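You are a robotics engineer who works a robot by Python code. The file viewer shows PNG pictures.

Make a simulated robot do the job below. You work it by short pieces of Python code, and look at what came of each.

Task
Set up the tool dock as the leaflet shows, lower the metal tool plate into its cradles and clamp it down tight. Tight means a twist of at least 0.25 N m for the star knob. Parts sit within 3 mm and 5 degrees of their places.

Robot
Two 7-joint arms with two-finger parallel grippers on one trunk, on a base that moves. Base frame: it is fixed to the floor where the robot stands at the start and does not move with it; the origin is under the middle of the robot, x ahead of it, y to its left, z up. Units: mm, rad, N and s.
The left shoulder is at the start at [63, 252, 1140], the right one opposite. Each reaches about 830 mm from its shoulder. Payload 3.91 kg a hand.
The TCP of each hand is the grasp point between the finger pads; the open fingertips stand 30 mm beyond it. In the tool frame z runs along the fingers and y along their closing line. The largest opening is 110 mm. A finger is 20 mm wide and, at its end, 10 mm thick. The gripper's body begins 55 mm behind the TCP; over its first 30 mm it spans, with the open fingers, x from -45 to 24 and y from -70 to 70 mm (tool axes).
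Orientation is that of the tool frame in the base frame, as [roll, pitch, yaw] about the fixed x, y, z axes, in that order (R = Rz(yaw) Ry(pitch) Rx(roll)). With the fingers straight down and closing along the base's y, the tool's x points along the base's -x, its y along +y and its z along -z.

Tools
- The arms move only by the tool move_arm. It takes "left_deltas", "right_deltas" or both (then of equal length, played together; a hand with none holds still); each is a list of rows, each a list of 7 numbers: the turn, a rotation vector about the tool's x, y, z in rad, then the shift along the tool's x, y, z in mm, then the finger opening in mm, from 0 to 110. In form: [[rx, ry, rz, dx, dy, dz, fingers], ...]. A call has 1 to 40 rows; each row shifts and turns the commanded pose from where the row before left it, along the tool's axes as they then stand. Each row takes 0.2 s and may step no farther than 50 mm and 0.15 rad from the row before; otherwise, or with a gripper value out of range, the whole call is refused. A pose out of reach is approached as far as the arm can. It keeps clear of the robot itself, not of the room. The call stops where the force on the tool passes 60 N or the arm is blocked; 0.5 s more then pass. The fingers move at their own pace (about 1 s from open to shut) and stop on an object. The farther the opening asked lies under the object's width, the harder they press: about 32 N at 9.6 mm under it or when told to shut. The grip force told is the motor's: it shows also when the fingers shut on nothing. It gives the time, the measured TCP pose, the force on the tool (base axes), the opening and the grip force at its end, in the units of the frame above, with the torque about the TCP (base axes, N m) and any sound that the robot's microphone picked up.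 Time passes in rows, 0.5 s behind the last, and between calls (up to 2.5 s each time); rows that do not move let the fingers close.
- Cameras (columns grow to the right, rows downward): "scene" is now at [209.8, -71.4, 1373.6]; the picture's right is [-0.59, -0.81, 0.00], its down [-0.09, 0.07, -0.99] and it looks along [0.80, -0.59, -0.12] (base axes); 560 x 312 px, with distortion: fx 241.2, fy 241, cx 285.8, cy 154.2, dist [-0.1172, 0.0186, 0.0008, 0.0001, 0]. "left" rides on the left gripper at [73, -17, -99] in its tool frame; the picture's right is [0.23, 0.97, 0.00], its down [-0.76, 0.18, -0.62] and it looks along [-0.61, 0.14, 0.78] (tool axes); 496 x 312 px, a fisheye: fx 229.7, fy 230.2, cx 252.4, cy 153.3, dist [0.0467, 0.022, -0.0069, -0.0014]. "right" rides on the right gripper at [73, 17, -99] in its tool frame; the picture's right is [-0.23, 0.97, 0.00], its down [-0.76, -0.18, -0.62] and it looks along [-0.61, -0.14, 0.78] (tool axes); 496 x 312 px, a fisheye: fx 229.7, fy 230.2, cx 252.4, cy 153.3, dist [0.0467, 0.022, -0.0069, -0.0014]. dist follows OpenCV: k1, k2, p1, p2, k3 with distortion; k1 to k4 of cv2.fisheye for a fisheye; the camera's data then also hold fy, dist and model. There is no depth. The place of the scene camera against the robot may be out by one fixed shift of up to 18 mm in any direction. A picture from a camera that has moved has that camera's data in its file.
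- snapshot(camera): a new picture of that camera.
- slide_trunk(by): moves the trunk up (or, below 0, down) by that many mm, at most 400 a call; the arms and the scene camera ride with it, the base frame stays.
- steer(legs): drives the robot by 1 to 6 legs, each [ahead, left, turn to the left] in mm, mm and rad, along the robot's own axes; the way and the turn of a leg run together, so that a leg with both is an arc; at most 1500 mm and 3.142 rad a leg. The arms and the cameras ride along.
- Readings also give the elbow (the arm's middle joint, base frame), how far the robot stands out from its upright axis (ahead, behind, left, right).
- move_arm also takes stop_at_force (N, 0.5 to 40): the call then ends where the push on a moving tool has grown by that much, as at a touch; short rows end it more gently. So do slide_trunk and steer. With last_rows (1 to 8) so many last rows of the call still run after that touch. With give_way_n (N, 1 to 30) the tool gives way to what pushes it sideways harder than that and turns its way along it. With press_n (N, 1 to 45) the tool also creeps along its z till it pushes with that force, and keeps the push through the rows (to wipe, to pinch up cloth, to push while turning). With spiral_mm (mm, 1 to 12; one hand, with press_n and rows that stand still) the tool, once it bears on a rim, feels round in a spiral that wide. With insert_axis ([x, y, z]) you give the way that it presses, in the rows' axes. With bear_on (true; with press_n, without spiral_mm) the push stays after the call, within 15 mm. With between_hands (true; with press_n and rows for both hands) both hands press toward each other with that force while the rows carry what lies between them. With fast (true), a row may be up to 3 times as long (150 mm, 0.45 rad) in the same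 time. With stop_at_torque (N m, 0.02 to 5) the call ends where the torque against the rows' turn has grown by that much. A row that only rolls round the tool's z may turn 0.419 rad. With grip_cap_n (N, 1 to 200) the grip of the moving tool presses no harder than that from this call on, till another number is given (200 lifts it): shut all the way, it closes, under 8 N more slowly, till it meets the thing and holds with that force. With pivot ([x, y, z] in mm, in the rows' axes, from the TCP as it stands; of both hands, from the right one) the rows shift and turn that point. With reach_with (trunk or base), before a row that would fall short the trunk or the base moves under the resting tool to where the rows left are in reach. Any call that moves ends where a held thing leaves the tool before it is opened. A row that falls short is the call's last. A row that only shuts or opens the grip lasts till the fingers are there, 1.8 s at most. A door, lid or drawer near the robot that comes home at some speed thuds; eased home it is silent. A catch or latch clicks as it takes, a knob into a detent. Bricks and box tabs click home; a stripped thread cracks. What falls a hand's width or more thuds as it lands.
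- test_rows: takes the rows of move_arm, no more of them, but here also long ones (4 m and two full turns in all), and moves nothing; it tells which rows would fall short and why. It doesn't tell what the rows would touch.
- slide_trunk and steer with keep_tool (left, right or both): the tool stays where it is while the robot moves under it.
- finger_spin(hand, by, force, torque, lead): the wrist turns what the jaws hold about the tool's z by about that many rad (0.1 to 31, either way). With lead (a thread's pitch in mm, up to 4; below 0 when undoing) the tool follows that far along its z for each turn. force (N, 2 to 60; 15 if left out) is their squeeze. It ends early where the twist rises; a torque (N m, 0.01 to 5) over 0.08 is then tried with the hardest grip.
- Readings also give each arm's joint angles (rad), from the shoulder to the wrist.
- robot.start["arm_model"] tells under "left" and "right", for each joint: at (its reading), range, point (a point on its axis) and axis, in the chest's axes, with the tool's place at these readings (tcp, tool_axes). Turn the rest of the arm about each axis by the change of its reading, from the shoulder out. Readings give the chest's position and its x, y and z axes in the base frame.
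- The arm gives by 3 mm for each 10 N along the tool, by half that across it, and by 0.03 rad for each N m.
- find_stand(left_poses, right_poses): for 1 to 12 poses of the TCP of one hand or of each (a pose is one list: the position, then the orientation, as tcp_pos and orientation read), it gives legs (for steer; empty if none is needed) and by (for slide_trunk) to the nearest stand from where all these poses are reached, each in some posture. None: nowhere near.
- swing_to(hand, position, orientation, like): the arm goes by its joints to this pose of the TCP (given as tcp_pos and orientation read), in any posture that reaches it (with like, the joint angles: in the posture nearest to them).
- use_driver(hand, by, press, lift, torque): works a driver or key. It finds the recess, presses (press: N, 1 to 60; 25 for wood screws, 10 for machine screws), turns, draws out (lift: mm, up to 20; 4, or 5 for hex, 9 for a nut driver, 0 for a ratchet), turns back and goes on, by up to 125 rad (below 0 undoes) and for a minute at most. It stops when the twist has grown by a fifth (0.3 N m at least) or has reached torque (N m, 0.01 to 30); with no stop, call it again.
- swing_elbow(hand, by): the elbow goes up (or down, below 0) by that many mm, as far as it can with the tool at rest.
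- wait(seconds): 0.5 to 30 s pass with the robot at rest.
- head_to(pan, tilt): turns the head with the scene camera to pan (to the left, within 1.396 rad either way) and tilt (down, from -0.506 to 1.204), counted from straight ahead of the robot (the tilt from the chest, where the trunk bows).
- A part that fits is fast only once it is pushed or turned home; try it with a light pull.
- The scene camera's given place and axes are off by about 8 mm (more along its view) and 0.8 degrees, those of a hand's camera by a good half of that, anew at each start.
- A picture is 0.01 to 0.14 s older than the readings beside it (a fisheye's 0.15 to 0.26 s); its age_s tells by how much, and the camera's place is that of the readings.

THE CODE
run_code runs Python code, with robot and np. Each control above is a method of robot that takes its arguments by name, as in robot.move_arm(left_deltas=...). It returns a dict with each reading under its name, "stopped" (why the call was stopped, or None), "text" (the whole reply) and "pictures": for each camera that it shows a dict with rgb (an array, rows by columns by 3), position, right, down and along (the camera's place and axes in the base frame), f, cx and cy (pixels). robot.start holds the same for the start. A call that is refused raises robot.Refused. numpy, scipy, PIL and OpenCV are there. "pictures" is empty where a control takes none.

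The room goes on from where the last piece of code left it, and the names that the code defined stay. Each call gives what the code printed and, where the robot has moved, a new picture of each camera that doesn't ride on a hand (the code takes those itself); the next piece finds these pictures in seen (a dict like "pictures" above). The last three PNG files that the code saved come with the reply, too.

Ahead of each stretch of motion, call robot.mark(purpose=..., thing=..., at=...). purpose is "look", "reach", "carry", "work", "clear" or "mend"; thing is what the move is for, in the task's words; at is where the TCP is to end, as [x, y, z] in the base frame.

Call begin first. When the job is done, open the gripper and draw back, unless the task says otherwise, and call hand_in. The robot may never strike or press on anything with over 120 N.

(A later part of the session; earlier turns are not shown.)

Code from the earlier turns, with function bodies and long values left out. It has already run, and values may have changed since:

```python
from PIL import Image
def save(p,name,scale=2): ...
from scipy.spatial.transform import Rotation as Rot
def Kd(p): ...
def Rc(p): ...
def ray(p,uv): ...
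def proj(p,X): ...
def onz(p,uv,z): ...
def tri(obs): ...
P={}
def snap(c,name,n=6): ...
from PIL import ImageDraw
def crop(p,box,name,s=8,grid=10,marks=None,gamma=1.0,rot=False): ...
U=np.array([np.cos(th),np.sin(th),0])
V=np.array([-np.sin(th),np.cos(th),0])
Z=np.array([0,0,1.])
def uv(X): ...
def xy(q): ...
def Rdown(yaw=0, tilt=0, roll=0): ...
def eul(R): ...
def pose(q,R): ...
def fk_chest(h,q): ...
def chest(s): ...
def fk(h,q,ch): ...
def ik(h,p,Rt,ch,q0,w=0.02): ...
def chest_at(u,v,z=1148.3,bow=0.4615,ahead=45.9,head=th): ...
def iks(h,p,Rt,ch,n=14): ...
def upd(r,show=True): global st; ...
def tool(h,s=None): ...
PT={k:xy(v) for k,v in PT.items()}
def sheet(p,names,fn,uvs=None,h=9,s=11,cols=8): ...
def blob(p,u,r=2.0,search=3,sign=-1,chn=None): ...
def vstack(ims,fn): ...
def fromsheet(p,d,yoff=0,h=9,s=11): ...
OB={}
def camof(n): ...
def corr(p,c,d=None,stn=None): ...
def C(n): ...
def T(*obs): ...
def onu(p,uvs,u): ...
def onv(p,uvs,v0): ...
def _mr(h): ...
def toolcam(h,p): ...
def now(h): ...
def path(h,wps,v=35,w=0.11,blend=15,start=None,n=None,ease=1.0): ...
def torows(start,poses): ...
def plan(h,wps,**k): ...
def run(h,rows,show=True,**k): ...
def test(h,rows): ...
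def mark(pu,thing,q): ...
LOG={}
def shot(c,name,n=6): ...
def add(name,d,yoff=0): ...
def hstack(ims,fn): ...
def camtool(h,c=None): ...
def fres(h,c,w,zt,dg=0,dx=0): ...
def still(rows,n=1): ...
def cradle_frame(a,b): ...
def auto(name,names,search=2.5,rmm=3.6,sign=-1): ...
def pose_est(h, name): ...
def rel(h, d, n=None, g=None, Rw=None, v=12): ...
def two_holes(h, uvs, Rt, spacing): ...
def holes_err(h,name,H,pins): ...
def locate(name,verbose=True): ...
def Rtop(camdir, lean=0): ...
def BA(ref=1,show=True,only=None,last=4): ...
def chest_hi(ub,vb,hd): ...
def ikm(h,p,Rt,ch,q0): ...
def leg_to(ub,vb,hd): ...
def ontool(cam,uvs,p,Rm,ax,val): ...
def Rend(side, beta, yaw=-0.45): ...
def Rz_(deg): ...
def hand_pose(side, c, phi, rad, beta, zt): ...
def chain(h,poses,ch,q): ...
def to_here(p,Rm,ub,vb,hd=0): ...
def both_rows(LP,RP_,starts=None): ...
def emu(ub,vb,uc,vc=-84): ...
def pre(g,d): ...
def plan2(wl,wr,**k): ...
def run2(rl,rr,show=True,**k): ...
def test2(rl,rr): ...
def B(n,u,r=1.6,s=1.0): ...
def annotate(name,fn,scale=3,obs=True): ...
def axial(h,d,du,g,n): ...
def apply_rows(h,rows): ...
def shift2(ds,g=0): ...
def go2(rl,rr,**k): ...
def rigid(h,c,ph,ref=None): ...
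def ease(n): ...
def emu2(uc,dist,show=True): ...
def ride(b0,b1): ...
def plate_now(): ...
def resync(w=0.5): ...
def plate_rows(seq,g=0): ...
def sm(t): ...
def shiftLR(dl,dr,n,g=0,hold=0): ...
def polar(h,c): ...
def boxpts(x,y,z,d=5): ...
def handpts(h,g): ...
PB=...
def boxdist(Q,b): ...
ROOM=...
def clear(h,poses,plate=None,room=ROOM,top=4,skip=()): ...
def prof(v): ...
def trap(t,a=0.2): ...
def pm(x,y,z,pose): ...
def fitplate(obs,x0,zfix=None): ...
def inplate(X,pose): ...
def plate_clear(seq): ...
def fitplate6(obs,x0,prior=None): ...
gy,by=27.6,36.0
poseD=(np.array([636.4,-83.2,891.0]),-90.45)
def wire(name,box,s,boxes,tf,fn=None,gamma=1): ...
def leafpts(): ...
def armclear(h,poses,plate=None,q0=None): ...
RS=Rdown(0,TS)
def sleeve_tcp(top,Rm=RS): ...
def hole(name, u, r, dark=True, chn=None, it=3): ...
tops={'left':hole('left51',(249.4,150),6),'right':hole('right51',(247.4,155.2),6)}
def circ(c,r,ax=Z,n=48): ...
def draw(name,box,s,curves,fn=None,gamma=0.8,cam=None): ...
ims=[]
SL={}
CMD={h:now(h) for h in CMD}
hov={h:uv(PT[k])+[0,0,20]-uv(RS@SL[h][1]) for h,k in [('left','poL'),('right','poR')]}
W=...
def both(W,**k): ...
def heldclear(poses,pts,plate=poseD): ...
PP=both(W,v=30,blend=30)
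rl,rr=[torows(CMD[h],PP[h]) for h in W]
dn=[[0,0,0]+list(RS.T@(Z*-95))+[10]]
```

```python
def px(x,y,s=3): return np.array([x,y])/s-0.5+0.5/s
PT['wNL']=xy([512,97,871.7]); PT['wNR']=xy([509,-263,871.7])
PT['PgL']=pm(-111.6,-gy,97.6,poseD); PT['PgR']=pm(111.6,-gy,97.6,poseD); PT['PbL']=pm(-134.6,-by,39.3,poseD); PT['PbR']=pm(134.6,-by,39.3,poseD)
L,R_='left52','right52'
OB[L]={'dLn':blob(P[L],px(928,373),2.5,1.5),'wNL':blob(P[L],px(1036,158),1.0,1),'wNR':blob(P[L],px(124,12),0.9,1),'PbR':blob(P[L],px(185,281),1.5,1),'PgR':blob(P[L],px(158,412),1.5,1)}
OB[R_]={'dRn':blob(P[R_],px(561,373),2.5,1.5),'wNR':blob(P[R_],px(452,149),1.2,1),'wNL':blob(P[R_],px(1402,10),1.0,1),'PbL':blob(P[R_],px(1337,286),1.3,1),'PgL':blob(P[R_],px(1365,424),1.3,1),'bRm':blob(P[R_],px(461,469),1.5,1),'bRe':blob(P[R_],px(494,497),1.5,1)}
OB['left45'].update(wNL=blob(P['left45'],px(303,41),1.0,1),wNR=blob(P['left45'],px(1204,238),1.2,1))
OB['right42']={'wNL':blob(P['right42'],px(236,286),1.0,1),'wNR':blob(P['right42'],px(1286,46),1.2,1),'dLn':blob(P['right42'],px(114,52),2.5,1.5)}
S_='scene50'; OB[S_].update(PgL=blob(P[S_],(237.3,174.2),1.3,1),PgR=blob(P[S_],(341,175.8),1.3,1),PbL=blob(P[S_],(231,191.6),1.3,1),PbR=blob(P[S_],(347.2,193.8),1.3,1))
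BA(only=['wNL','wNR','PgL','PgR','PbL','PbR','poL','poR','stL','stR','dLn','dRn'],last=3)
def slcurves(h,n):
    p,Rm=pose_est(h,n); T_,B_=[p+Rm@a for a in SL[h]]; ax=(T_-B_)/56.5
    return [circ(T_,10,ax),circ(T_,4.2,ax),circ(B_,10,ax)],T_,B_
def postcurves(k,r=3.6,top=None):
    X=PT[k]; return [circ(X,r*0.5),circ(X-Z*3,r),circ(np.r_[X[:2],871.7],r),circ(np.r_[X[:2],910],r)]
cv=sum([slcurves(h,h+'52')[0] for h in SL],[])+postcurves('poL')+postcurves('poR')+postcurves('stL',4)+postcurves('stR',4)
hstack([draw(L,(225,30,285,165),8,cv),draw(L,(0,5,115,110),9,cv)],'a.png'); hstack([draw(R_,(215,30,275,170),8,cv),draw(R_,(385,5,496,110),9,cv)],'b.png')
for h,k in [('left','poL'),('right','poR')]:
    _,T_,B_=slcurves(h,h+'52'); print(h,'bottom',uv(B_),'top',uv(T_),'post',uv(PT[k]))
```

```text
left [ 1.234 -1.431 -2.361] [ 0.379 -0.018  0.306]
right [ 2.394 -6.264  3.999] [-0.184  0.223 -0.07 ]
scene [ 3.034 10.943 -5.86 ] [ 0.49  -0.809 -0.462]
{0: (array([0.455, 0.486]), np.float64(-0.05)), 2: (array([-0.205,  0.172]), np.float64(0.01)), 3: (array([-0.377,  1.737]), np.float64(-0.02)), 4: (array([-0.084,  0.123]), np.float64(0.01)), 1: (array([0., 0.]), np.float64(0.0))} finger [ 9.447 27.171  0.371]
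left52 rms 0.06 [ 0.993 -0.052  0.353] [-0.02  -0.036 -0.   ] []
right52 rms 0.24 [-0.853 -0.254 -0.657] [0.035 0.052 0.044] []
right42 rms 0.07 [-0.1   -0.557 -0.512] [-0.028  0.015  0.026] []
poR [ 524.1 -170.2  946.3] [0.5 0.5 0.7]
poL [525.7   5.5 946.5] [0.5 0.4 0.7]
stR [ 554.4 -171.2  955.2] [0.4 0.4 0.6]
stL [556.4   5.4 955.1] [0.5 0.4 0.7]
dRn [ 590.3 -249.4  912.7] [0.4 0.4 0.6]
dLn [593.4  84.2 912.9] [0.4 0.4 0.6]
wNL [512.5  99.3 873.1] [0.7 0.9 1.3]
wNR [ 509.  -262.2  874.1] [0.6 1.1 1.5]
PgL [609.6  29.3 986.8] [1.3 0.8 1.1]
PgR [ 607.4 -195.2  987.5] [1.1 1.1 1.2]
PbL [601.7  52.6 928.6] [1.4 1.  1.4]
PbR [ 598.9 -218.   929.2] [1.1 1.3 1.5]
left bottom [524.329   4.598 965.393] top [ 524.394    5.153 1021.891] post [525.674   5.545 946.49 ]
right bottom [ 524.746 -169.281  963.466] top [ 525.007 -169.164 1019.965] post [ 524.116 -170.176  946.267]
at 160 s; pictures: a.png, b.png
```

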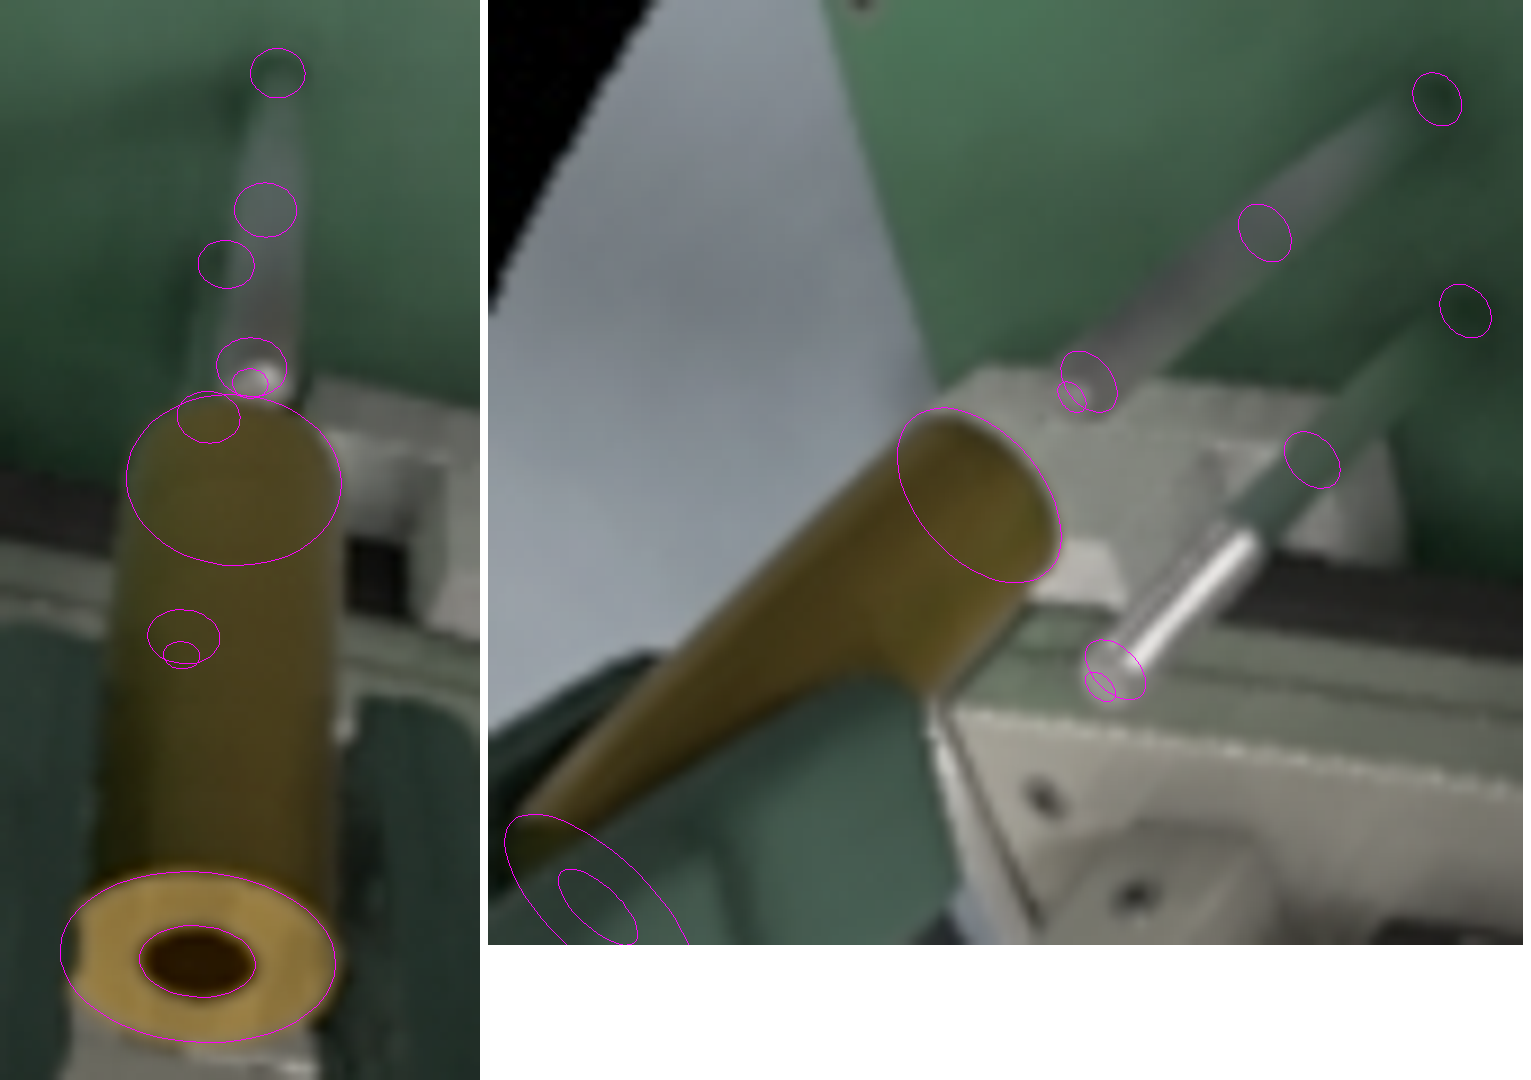

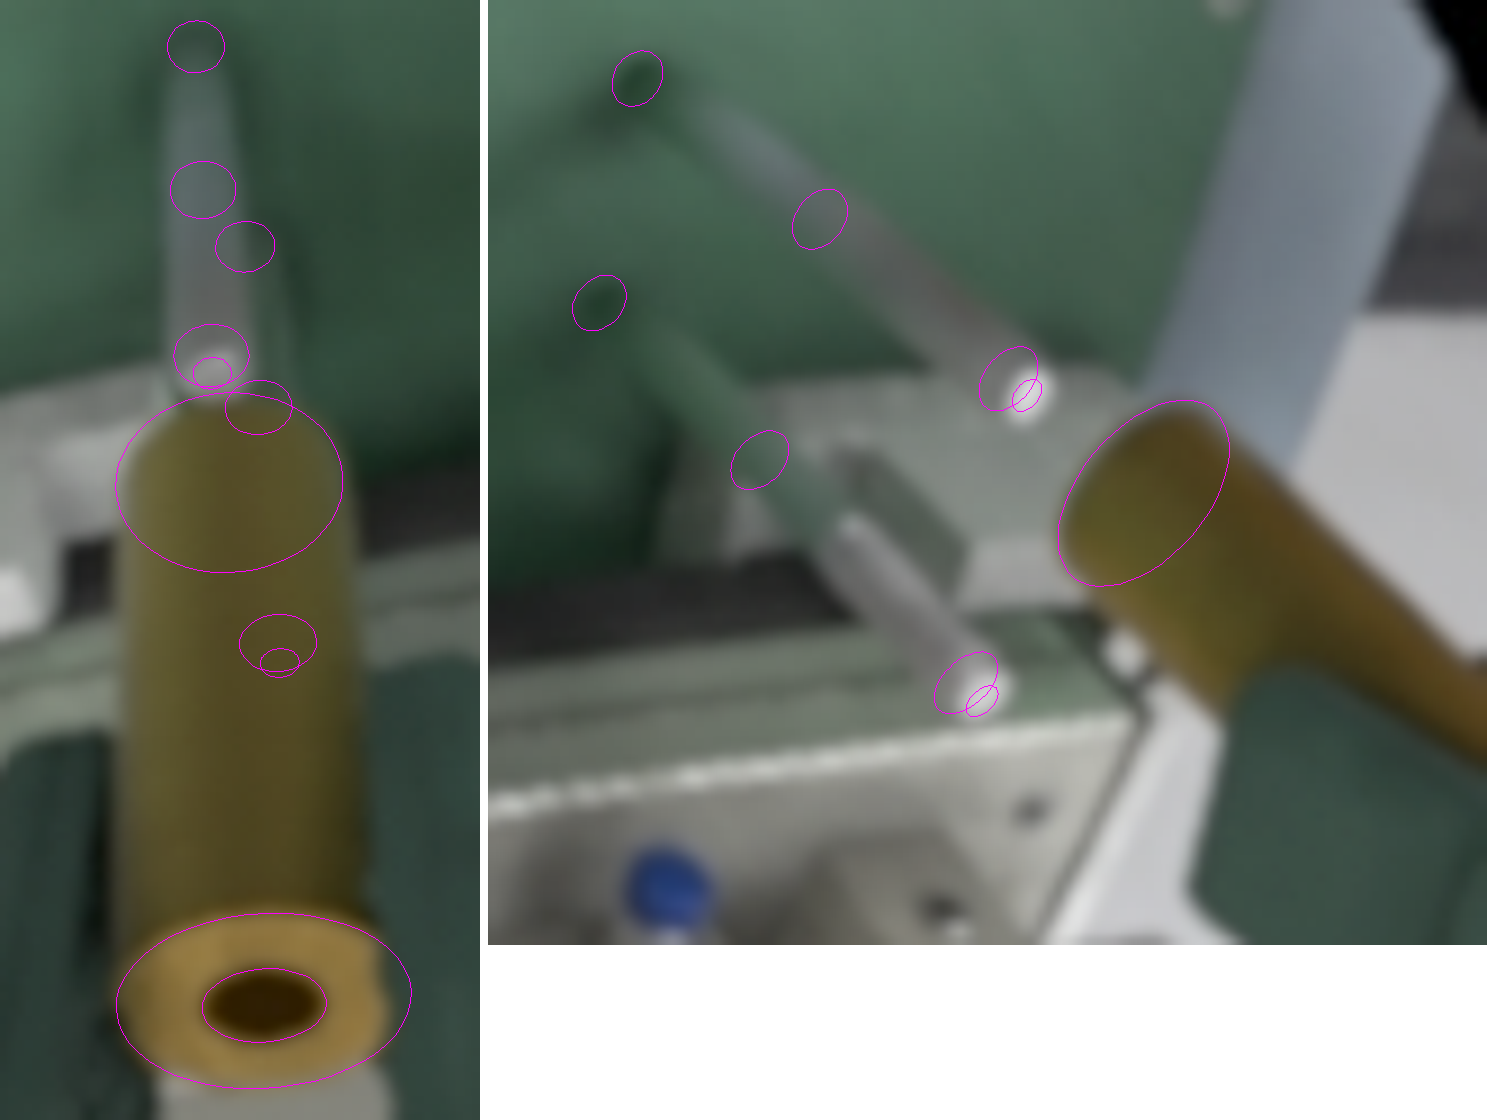

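```python
OB[L].update(poL=np.array([257.0,77.5]),poR=np.array([64.6,48.6]),stR=np.array([68.3,80.3]))
OB[R_].update(poR=np.array([241.0,76.0]),poL=np.array([444.7,48.6]),stL=np.array([439.7,81.6]))
BA(only=['poL','poR','stL','stR'],last=3)
SL['right']=(SL['right'][0]+[0,0.1,0],SL['right'][1]+[0,0.4,0])
rows={}
dz=np.array([5,10,14,17,20,24,29,34,39,44,49,54,59,64,69,74,79,84,88,91,93,95,97])
for h,k in [('left','poL'),('right','poR')]:
    p,Rm=pose_est(h,h+'52'); _,T_,B_=slcurves(h,h+'52'); ax=(T_-B_)/np.linalg.norm(T_-B_)
    rv=np.cross(ax,Z); d=PT[k]-B_; d[2]=0; zex=(B_[2]-871.7)-93; print(h,uv(d).round(2),np.degrees(uv(rv)).round(2),zex)
    poses=[]
    for i,z in enumerate(dz):
        a=min(1,(i+1)/2); Q=Rot.from_rotvec(rv*a).as_matrix(); poses.append((B_+d*a+Q@(p-B_)-Z*(z+zex*a),Q@Rm,10))
    rows[h]=torows((p,Rm),poses)
r=go2(rows['left'],rows['right'],stop_at_force=5)
shot('scene','scene53'); shot('left','left53'); shot('right','right53')
save(P['left53'],'a.png',3); save(P['right53'],'b.png',3)
```

```text
left [ 1.198 -1.428 -2.328] [ 0.38  -0.012  0.316]
right [ 2.402 -6.252  4.005] [-0.177  0.22  -0.062]
scene [ 2.927 11.004 -5.808] [ 0.495 -0.799 -0.458]
{0: (array([0.431, 0.691]), np.float64(-0.06)), 2: (array([-0.254,  0.122]), np.float64(0.01)), 3: (array([-0.366,  1.655]), np.float64(-0.02)), 4: (array([-0.05 ,  0.053]), np.float64(0.02)), 1: (array([0., 0.]), np.float64(0.0))} finger [ 9.445 27.173  0.367]
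left52 rms 0.14 [ 1.039 -0.536  0.536] [-0.01  -0.043  0.015] []
right52 rms 0.22 [-0.706 -0.278 -0.675] [0.042 0.054 0.043] []
right42 rms 0.08 [-0.134 -0.613 -0.436] [-0.03   0.015  0.024] []
poR [ 524.1 -170.2  946.3] [0.4 0.4 0.6]
poL [525.8   5.8 946.5] [0.5 0.4 0.6]
stR [ 554.3 -171.1  954.9] [0.4 0.4 0.6]
stL [556.2   5.7 954.8] [0.5 0.4 0.6]
left [1.33 1.72 0.  ] [ 0.55 -0.06  0.  ] 0.8889827269590569
right [-0.81 -1.25  0.  ] [-0.19 -0.27  0.  ] -1.2578746972089903
t 163.7 stopped: stopped in row 18 (left hand): the force on the tool changed by as much as was asked; the commanded pose now lies on the row's line, as far along as the tool got
  >> left joints allow a turn about the tool's z of: [2.094, -4.887]
  >> right joints allow a turn about the tool's z of: [4.887, -2.094]
  >> stopped in row 18 (left hand): the force on the tool changed by as much as was asked; the commanded pose now lies on the row's line, as far along as the tool got
  left uvz [520.4   6.  951.9] F [-1.5 -3.1 -2.7] T [-0.02  0.05  0.  ] gap 19.0 grip 29.5 q [ 1.62  0.5  -1.84  2.22 -2.13  1.44 -1.34]
  right uvz [ 521.6 -171.8  951.8] F [ 0.2  0.3 -1.4] T [-0.02 -0.02 -0.02] gap 17.8 grip 25.4 q [ 1.68  0.49 -1.9   2.22 -2.11  1.39 -1.31]
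at 164 s; pictures: scene, a.png, b.png
```

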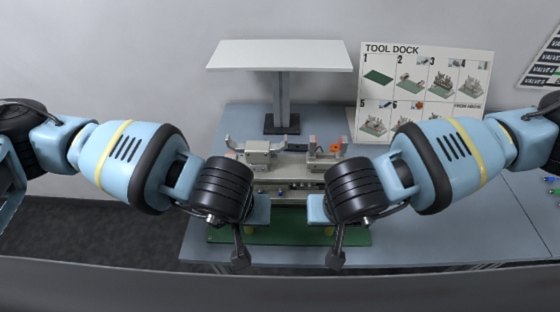

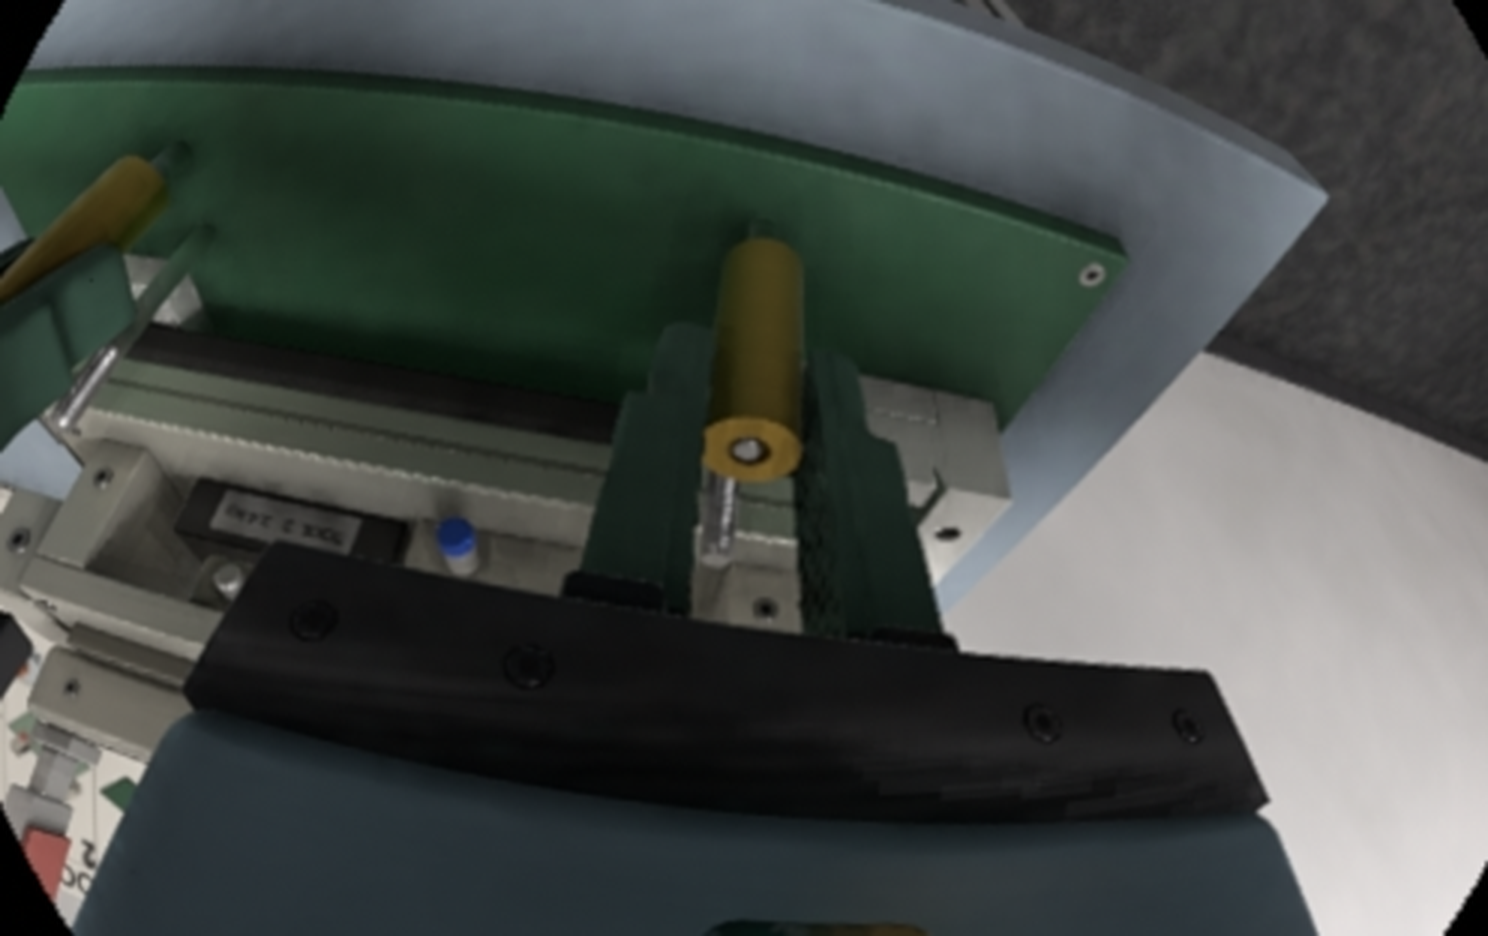

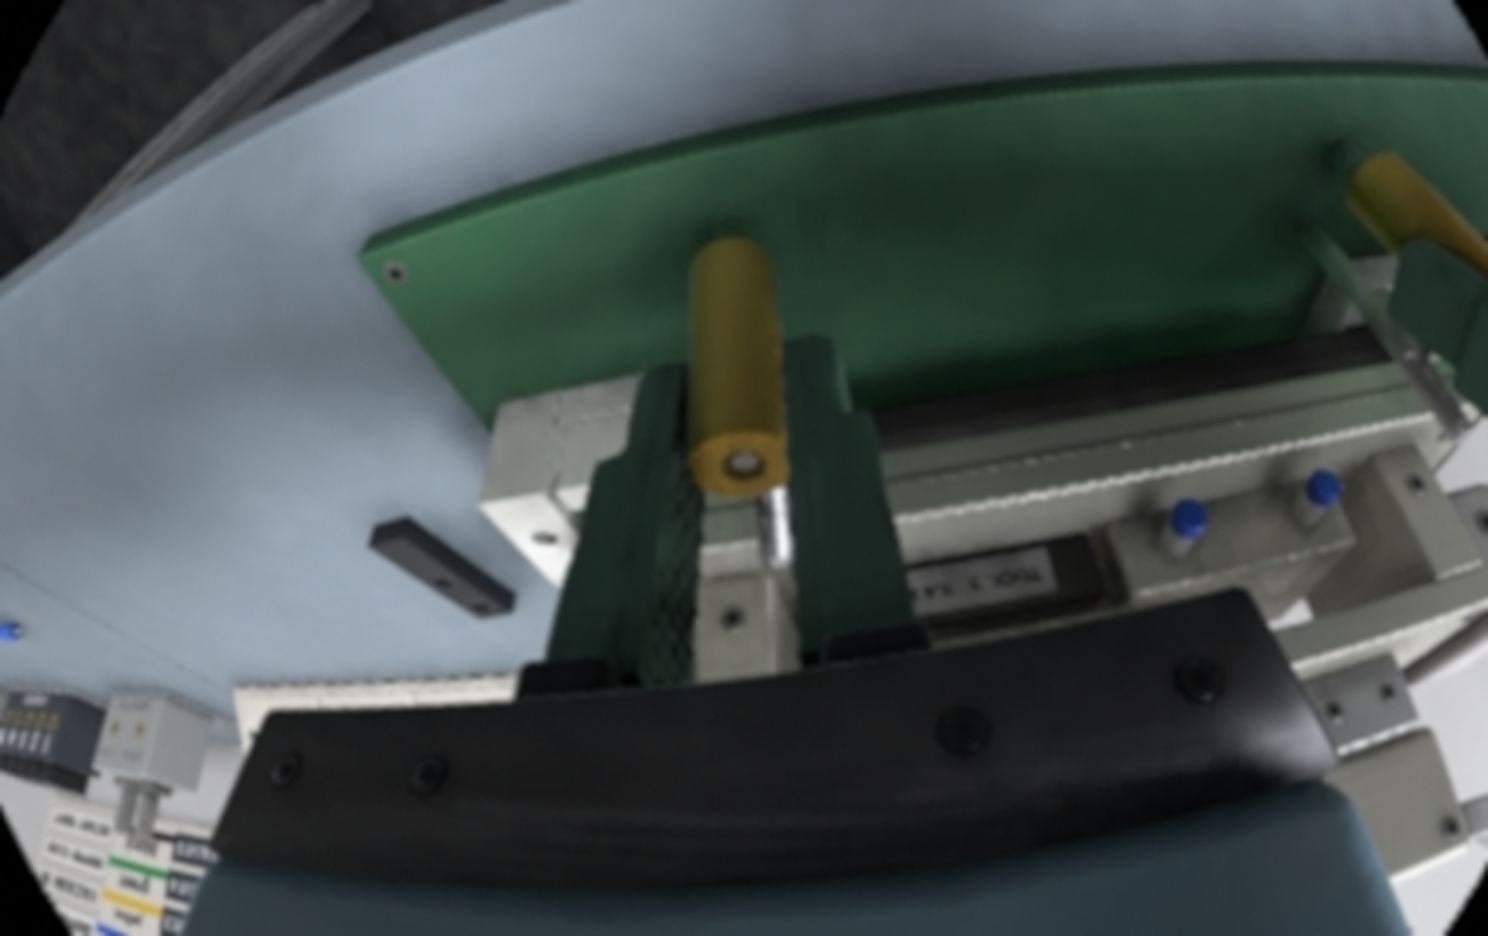

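```python
resync(1.0)
def rowsof(h,ds,g): return [[0,0,0]+[float(a) for a in CMD[h][1].T@xy(d)]+[g] for d in ds]
rl=rowsof('left',[[-0.3,-0.7,-2],[0,0,-4],[0,0,-4],[0,0,-4],[0,0,-3],[0,0,-2],[0,0,-2],[0,0,-2]],10)
rr=rowsof('right',[[0,0,-2],[0,0,-4],[0,0,-4],[0,0,-4],[0,0,-3],[0,0,-2],[0,0,-2],[0,0,-2]],10)
r=go2(rl,rr,stop_at_force=6)
shot('left','left54'); shot('right','right54')
for n,ks in [('left54',[('wNL',1.2),('dLn',2.5)]),('right54',[('wNR',1.4),('dRn',2.5)])]:
    OB[n]={k:blob(P[n],proj(C(n),PT[k]),r_,3) for k,r_ in ks}; locate(n)
for h in SL: print(h,uv(slcurves(h,h+'54')[2]))
hstack([draw('left54',(0,20,90,120),8,[]),draw('left54',(220,60,290,190),6,[])],'a.png'); hstack([draw('right54',(410,20,496,120),8,[]),draw('right54',(210,60,280,190),6,[])],'b.png')
```

```text
t 165.9 stopped: stopped in row 8 (left hand): the force on the tool changed by as much as was asked; the commanded pose now lies on the row's line, as far along as the tool got
  >> left joints allow a turn about the tool's z of: [2.094, -4.887]
  >> right joints allow a turn about the tool's z of: [4.887, -2.094]
  >> stopped in row 8 (left hand): the force on the tool changed by as much as was asked; the commanded pose now lies on the row's line, as far along as the tool got
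  left uvz [521.5   5.7 934.2] F [-0.7 -0.8 -0.4] T [-0.01  0.02  0.02] gap 19.0 grip 29.8 q [ 1.58  0.49 -1.87  2.2  -2.17  1.42 -1.34]
  right uvz [ 521.7 -170.3  931.7] F [-0.4  0.2  0.4] T [ 0.01 -0.03  0.01] gap 17.8 grip 25.5 q [ 1.64  0.49 -1.93  2.2  -2.16  1.37 -1.3 ]
left54 shift [ 0.53  -0.021 -0.169] [ 0.02   0.018 -0.034] res [ 0.2  0.2 -0.2 -0.2]
right54 shift [-0.525 -0.845 -0.839] [-0.001  0.025 -0.008] res [-0.   0.1  0.  -0.1]
left [526.45    5.765 872.691]
right [ 524.261 -171.313  872.395]
at 166 s; pictures: scene, a.png, b.png
```

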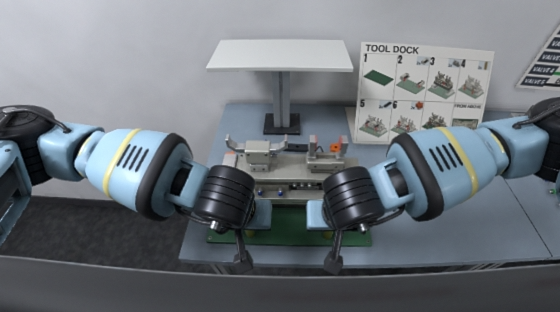

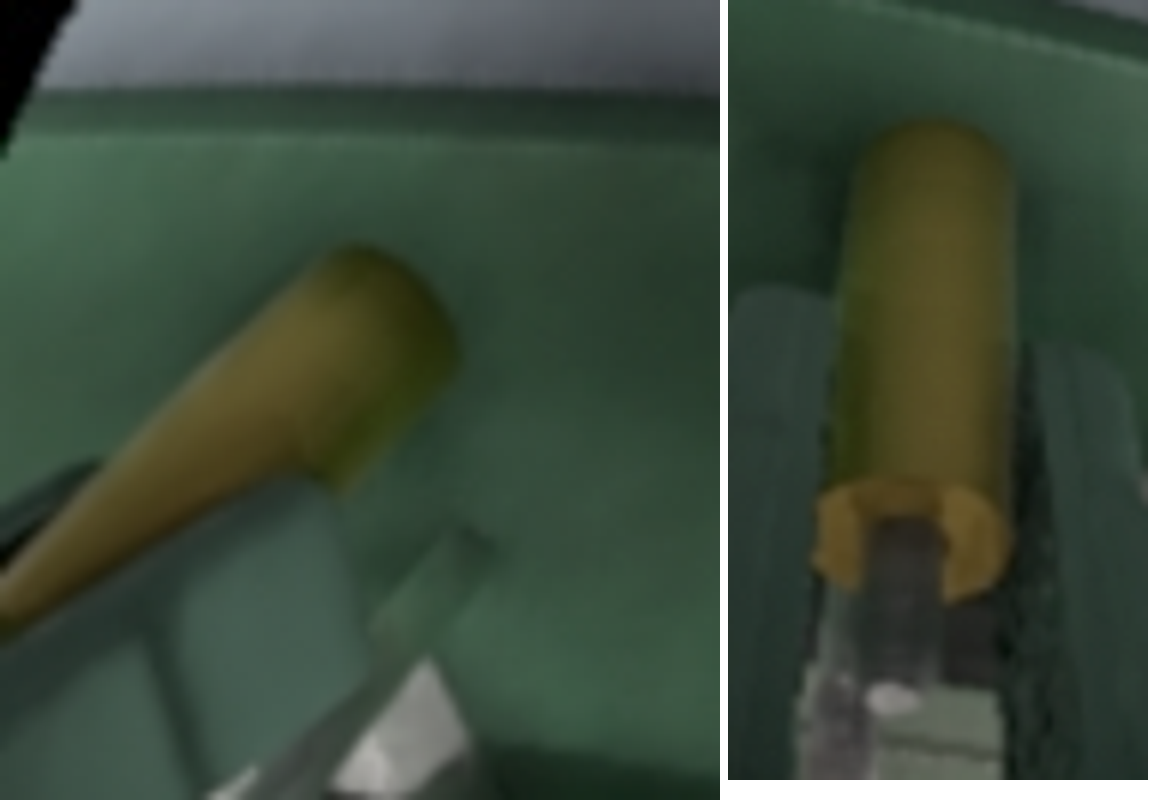

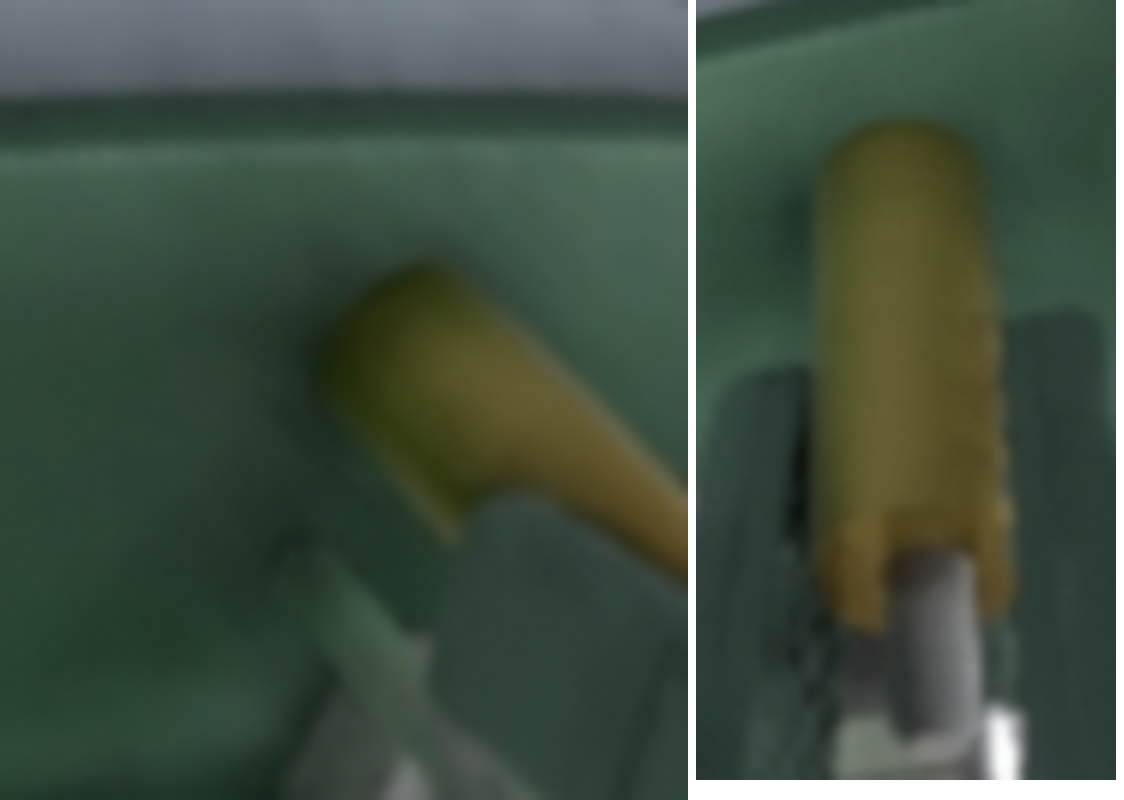

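```python
def armgeo(h,s):
    q=np.array(s[h+'_joint angles']); p,Rm,pts,ax=fk(h,q,chest(s)); pts=pts+(np.array(s[h+'_tcp_pos'])-p)
    return np.array(s[h+'_tcp_pos']),Rm,pts,ax
def armcurves(h,s,wr_r=38,wr_l=40,fore=((55,45),(70,58),(100,58),(140,50),(170,36),(230,38))):
    p,Rm,pts,ax=armgeo(h,s); w=pts[5]; a=ax[5]; f=pts[4]-w; f/=np.linalg.norm(f)
    return [circ(w+a*l,wr_r,a) for l in(-wr_l,wr_l)]+[circ(w+f*d,r_,f) for d,r_ in fore]+[circ(p-Rm[:,2]*d,r_,Rm[:,2]) for d,r_ in((115,38),(140,35))]
draw('scene50',(40,40,250,170),7,armcurves('left',LOG['scene50']),'a.png')
draw('scene36',(330,0,560,150),7,armcurves('right',LOG['scene36']),'b.png')
draw('scene45',(255,10,460,130),7,armcurves('right',LOG['scene45']),'c.png')
p,Rm,pts,ax=armgeo('left',LOG['scene50']); print(uv(pts[3]),uv(pts[4]),uv(pts[5]),uv(pts[6]),np.linalg.norm(pts[5]-p),np.linalg.norm(pts[5]-pts[3]))
```

```text
[ 490.096  330.515 1211.52 ] [ 576.105  279.939 1187.011] [ 712.196  129.187 1138.07 ] [ 726.587  129.233 1085.027] 189.9711959397287 308.63575953897134
at 166 s; pictures: a.png, b.png, c.png
```

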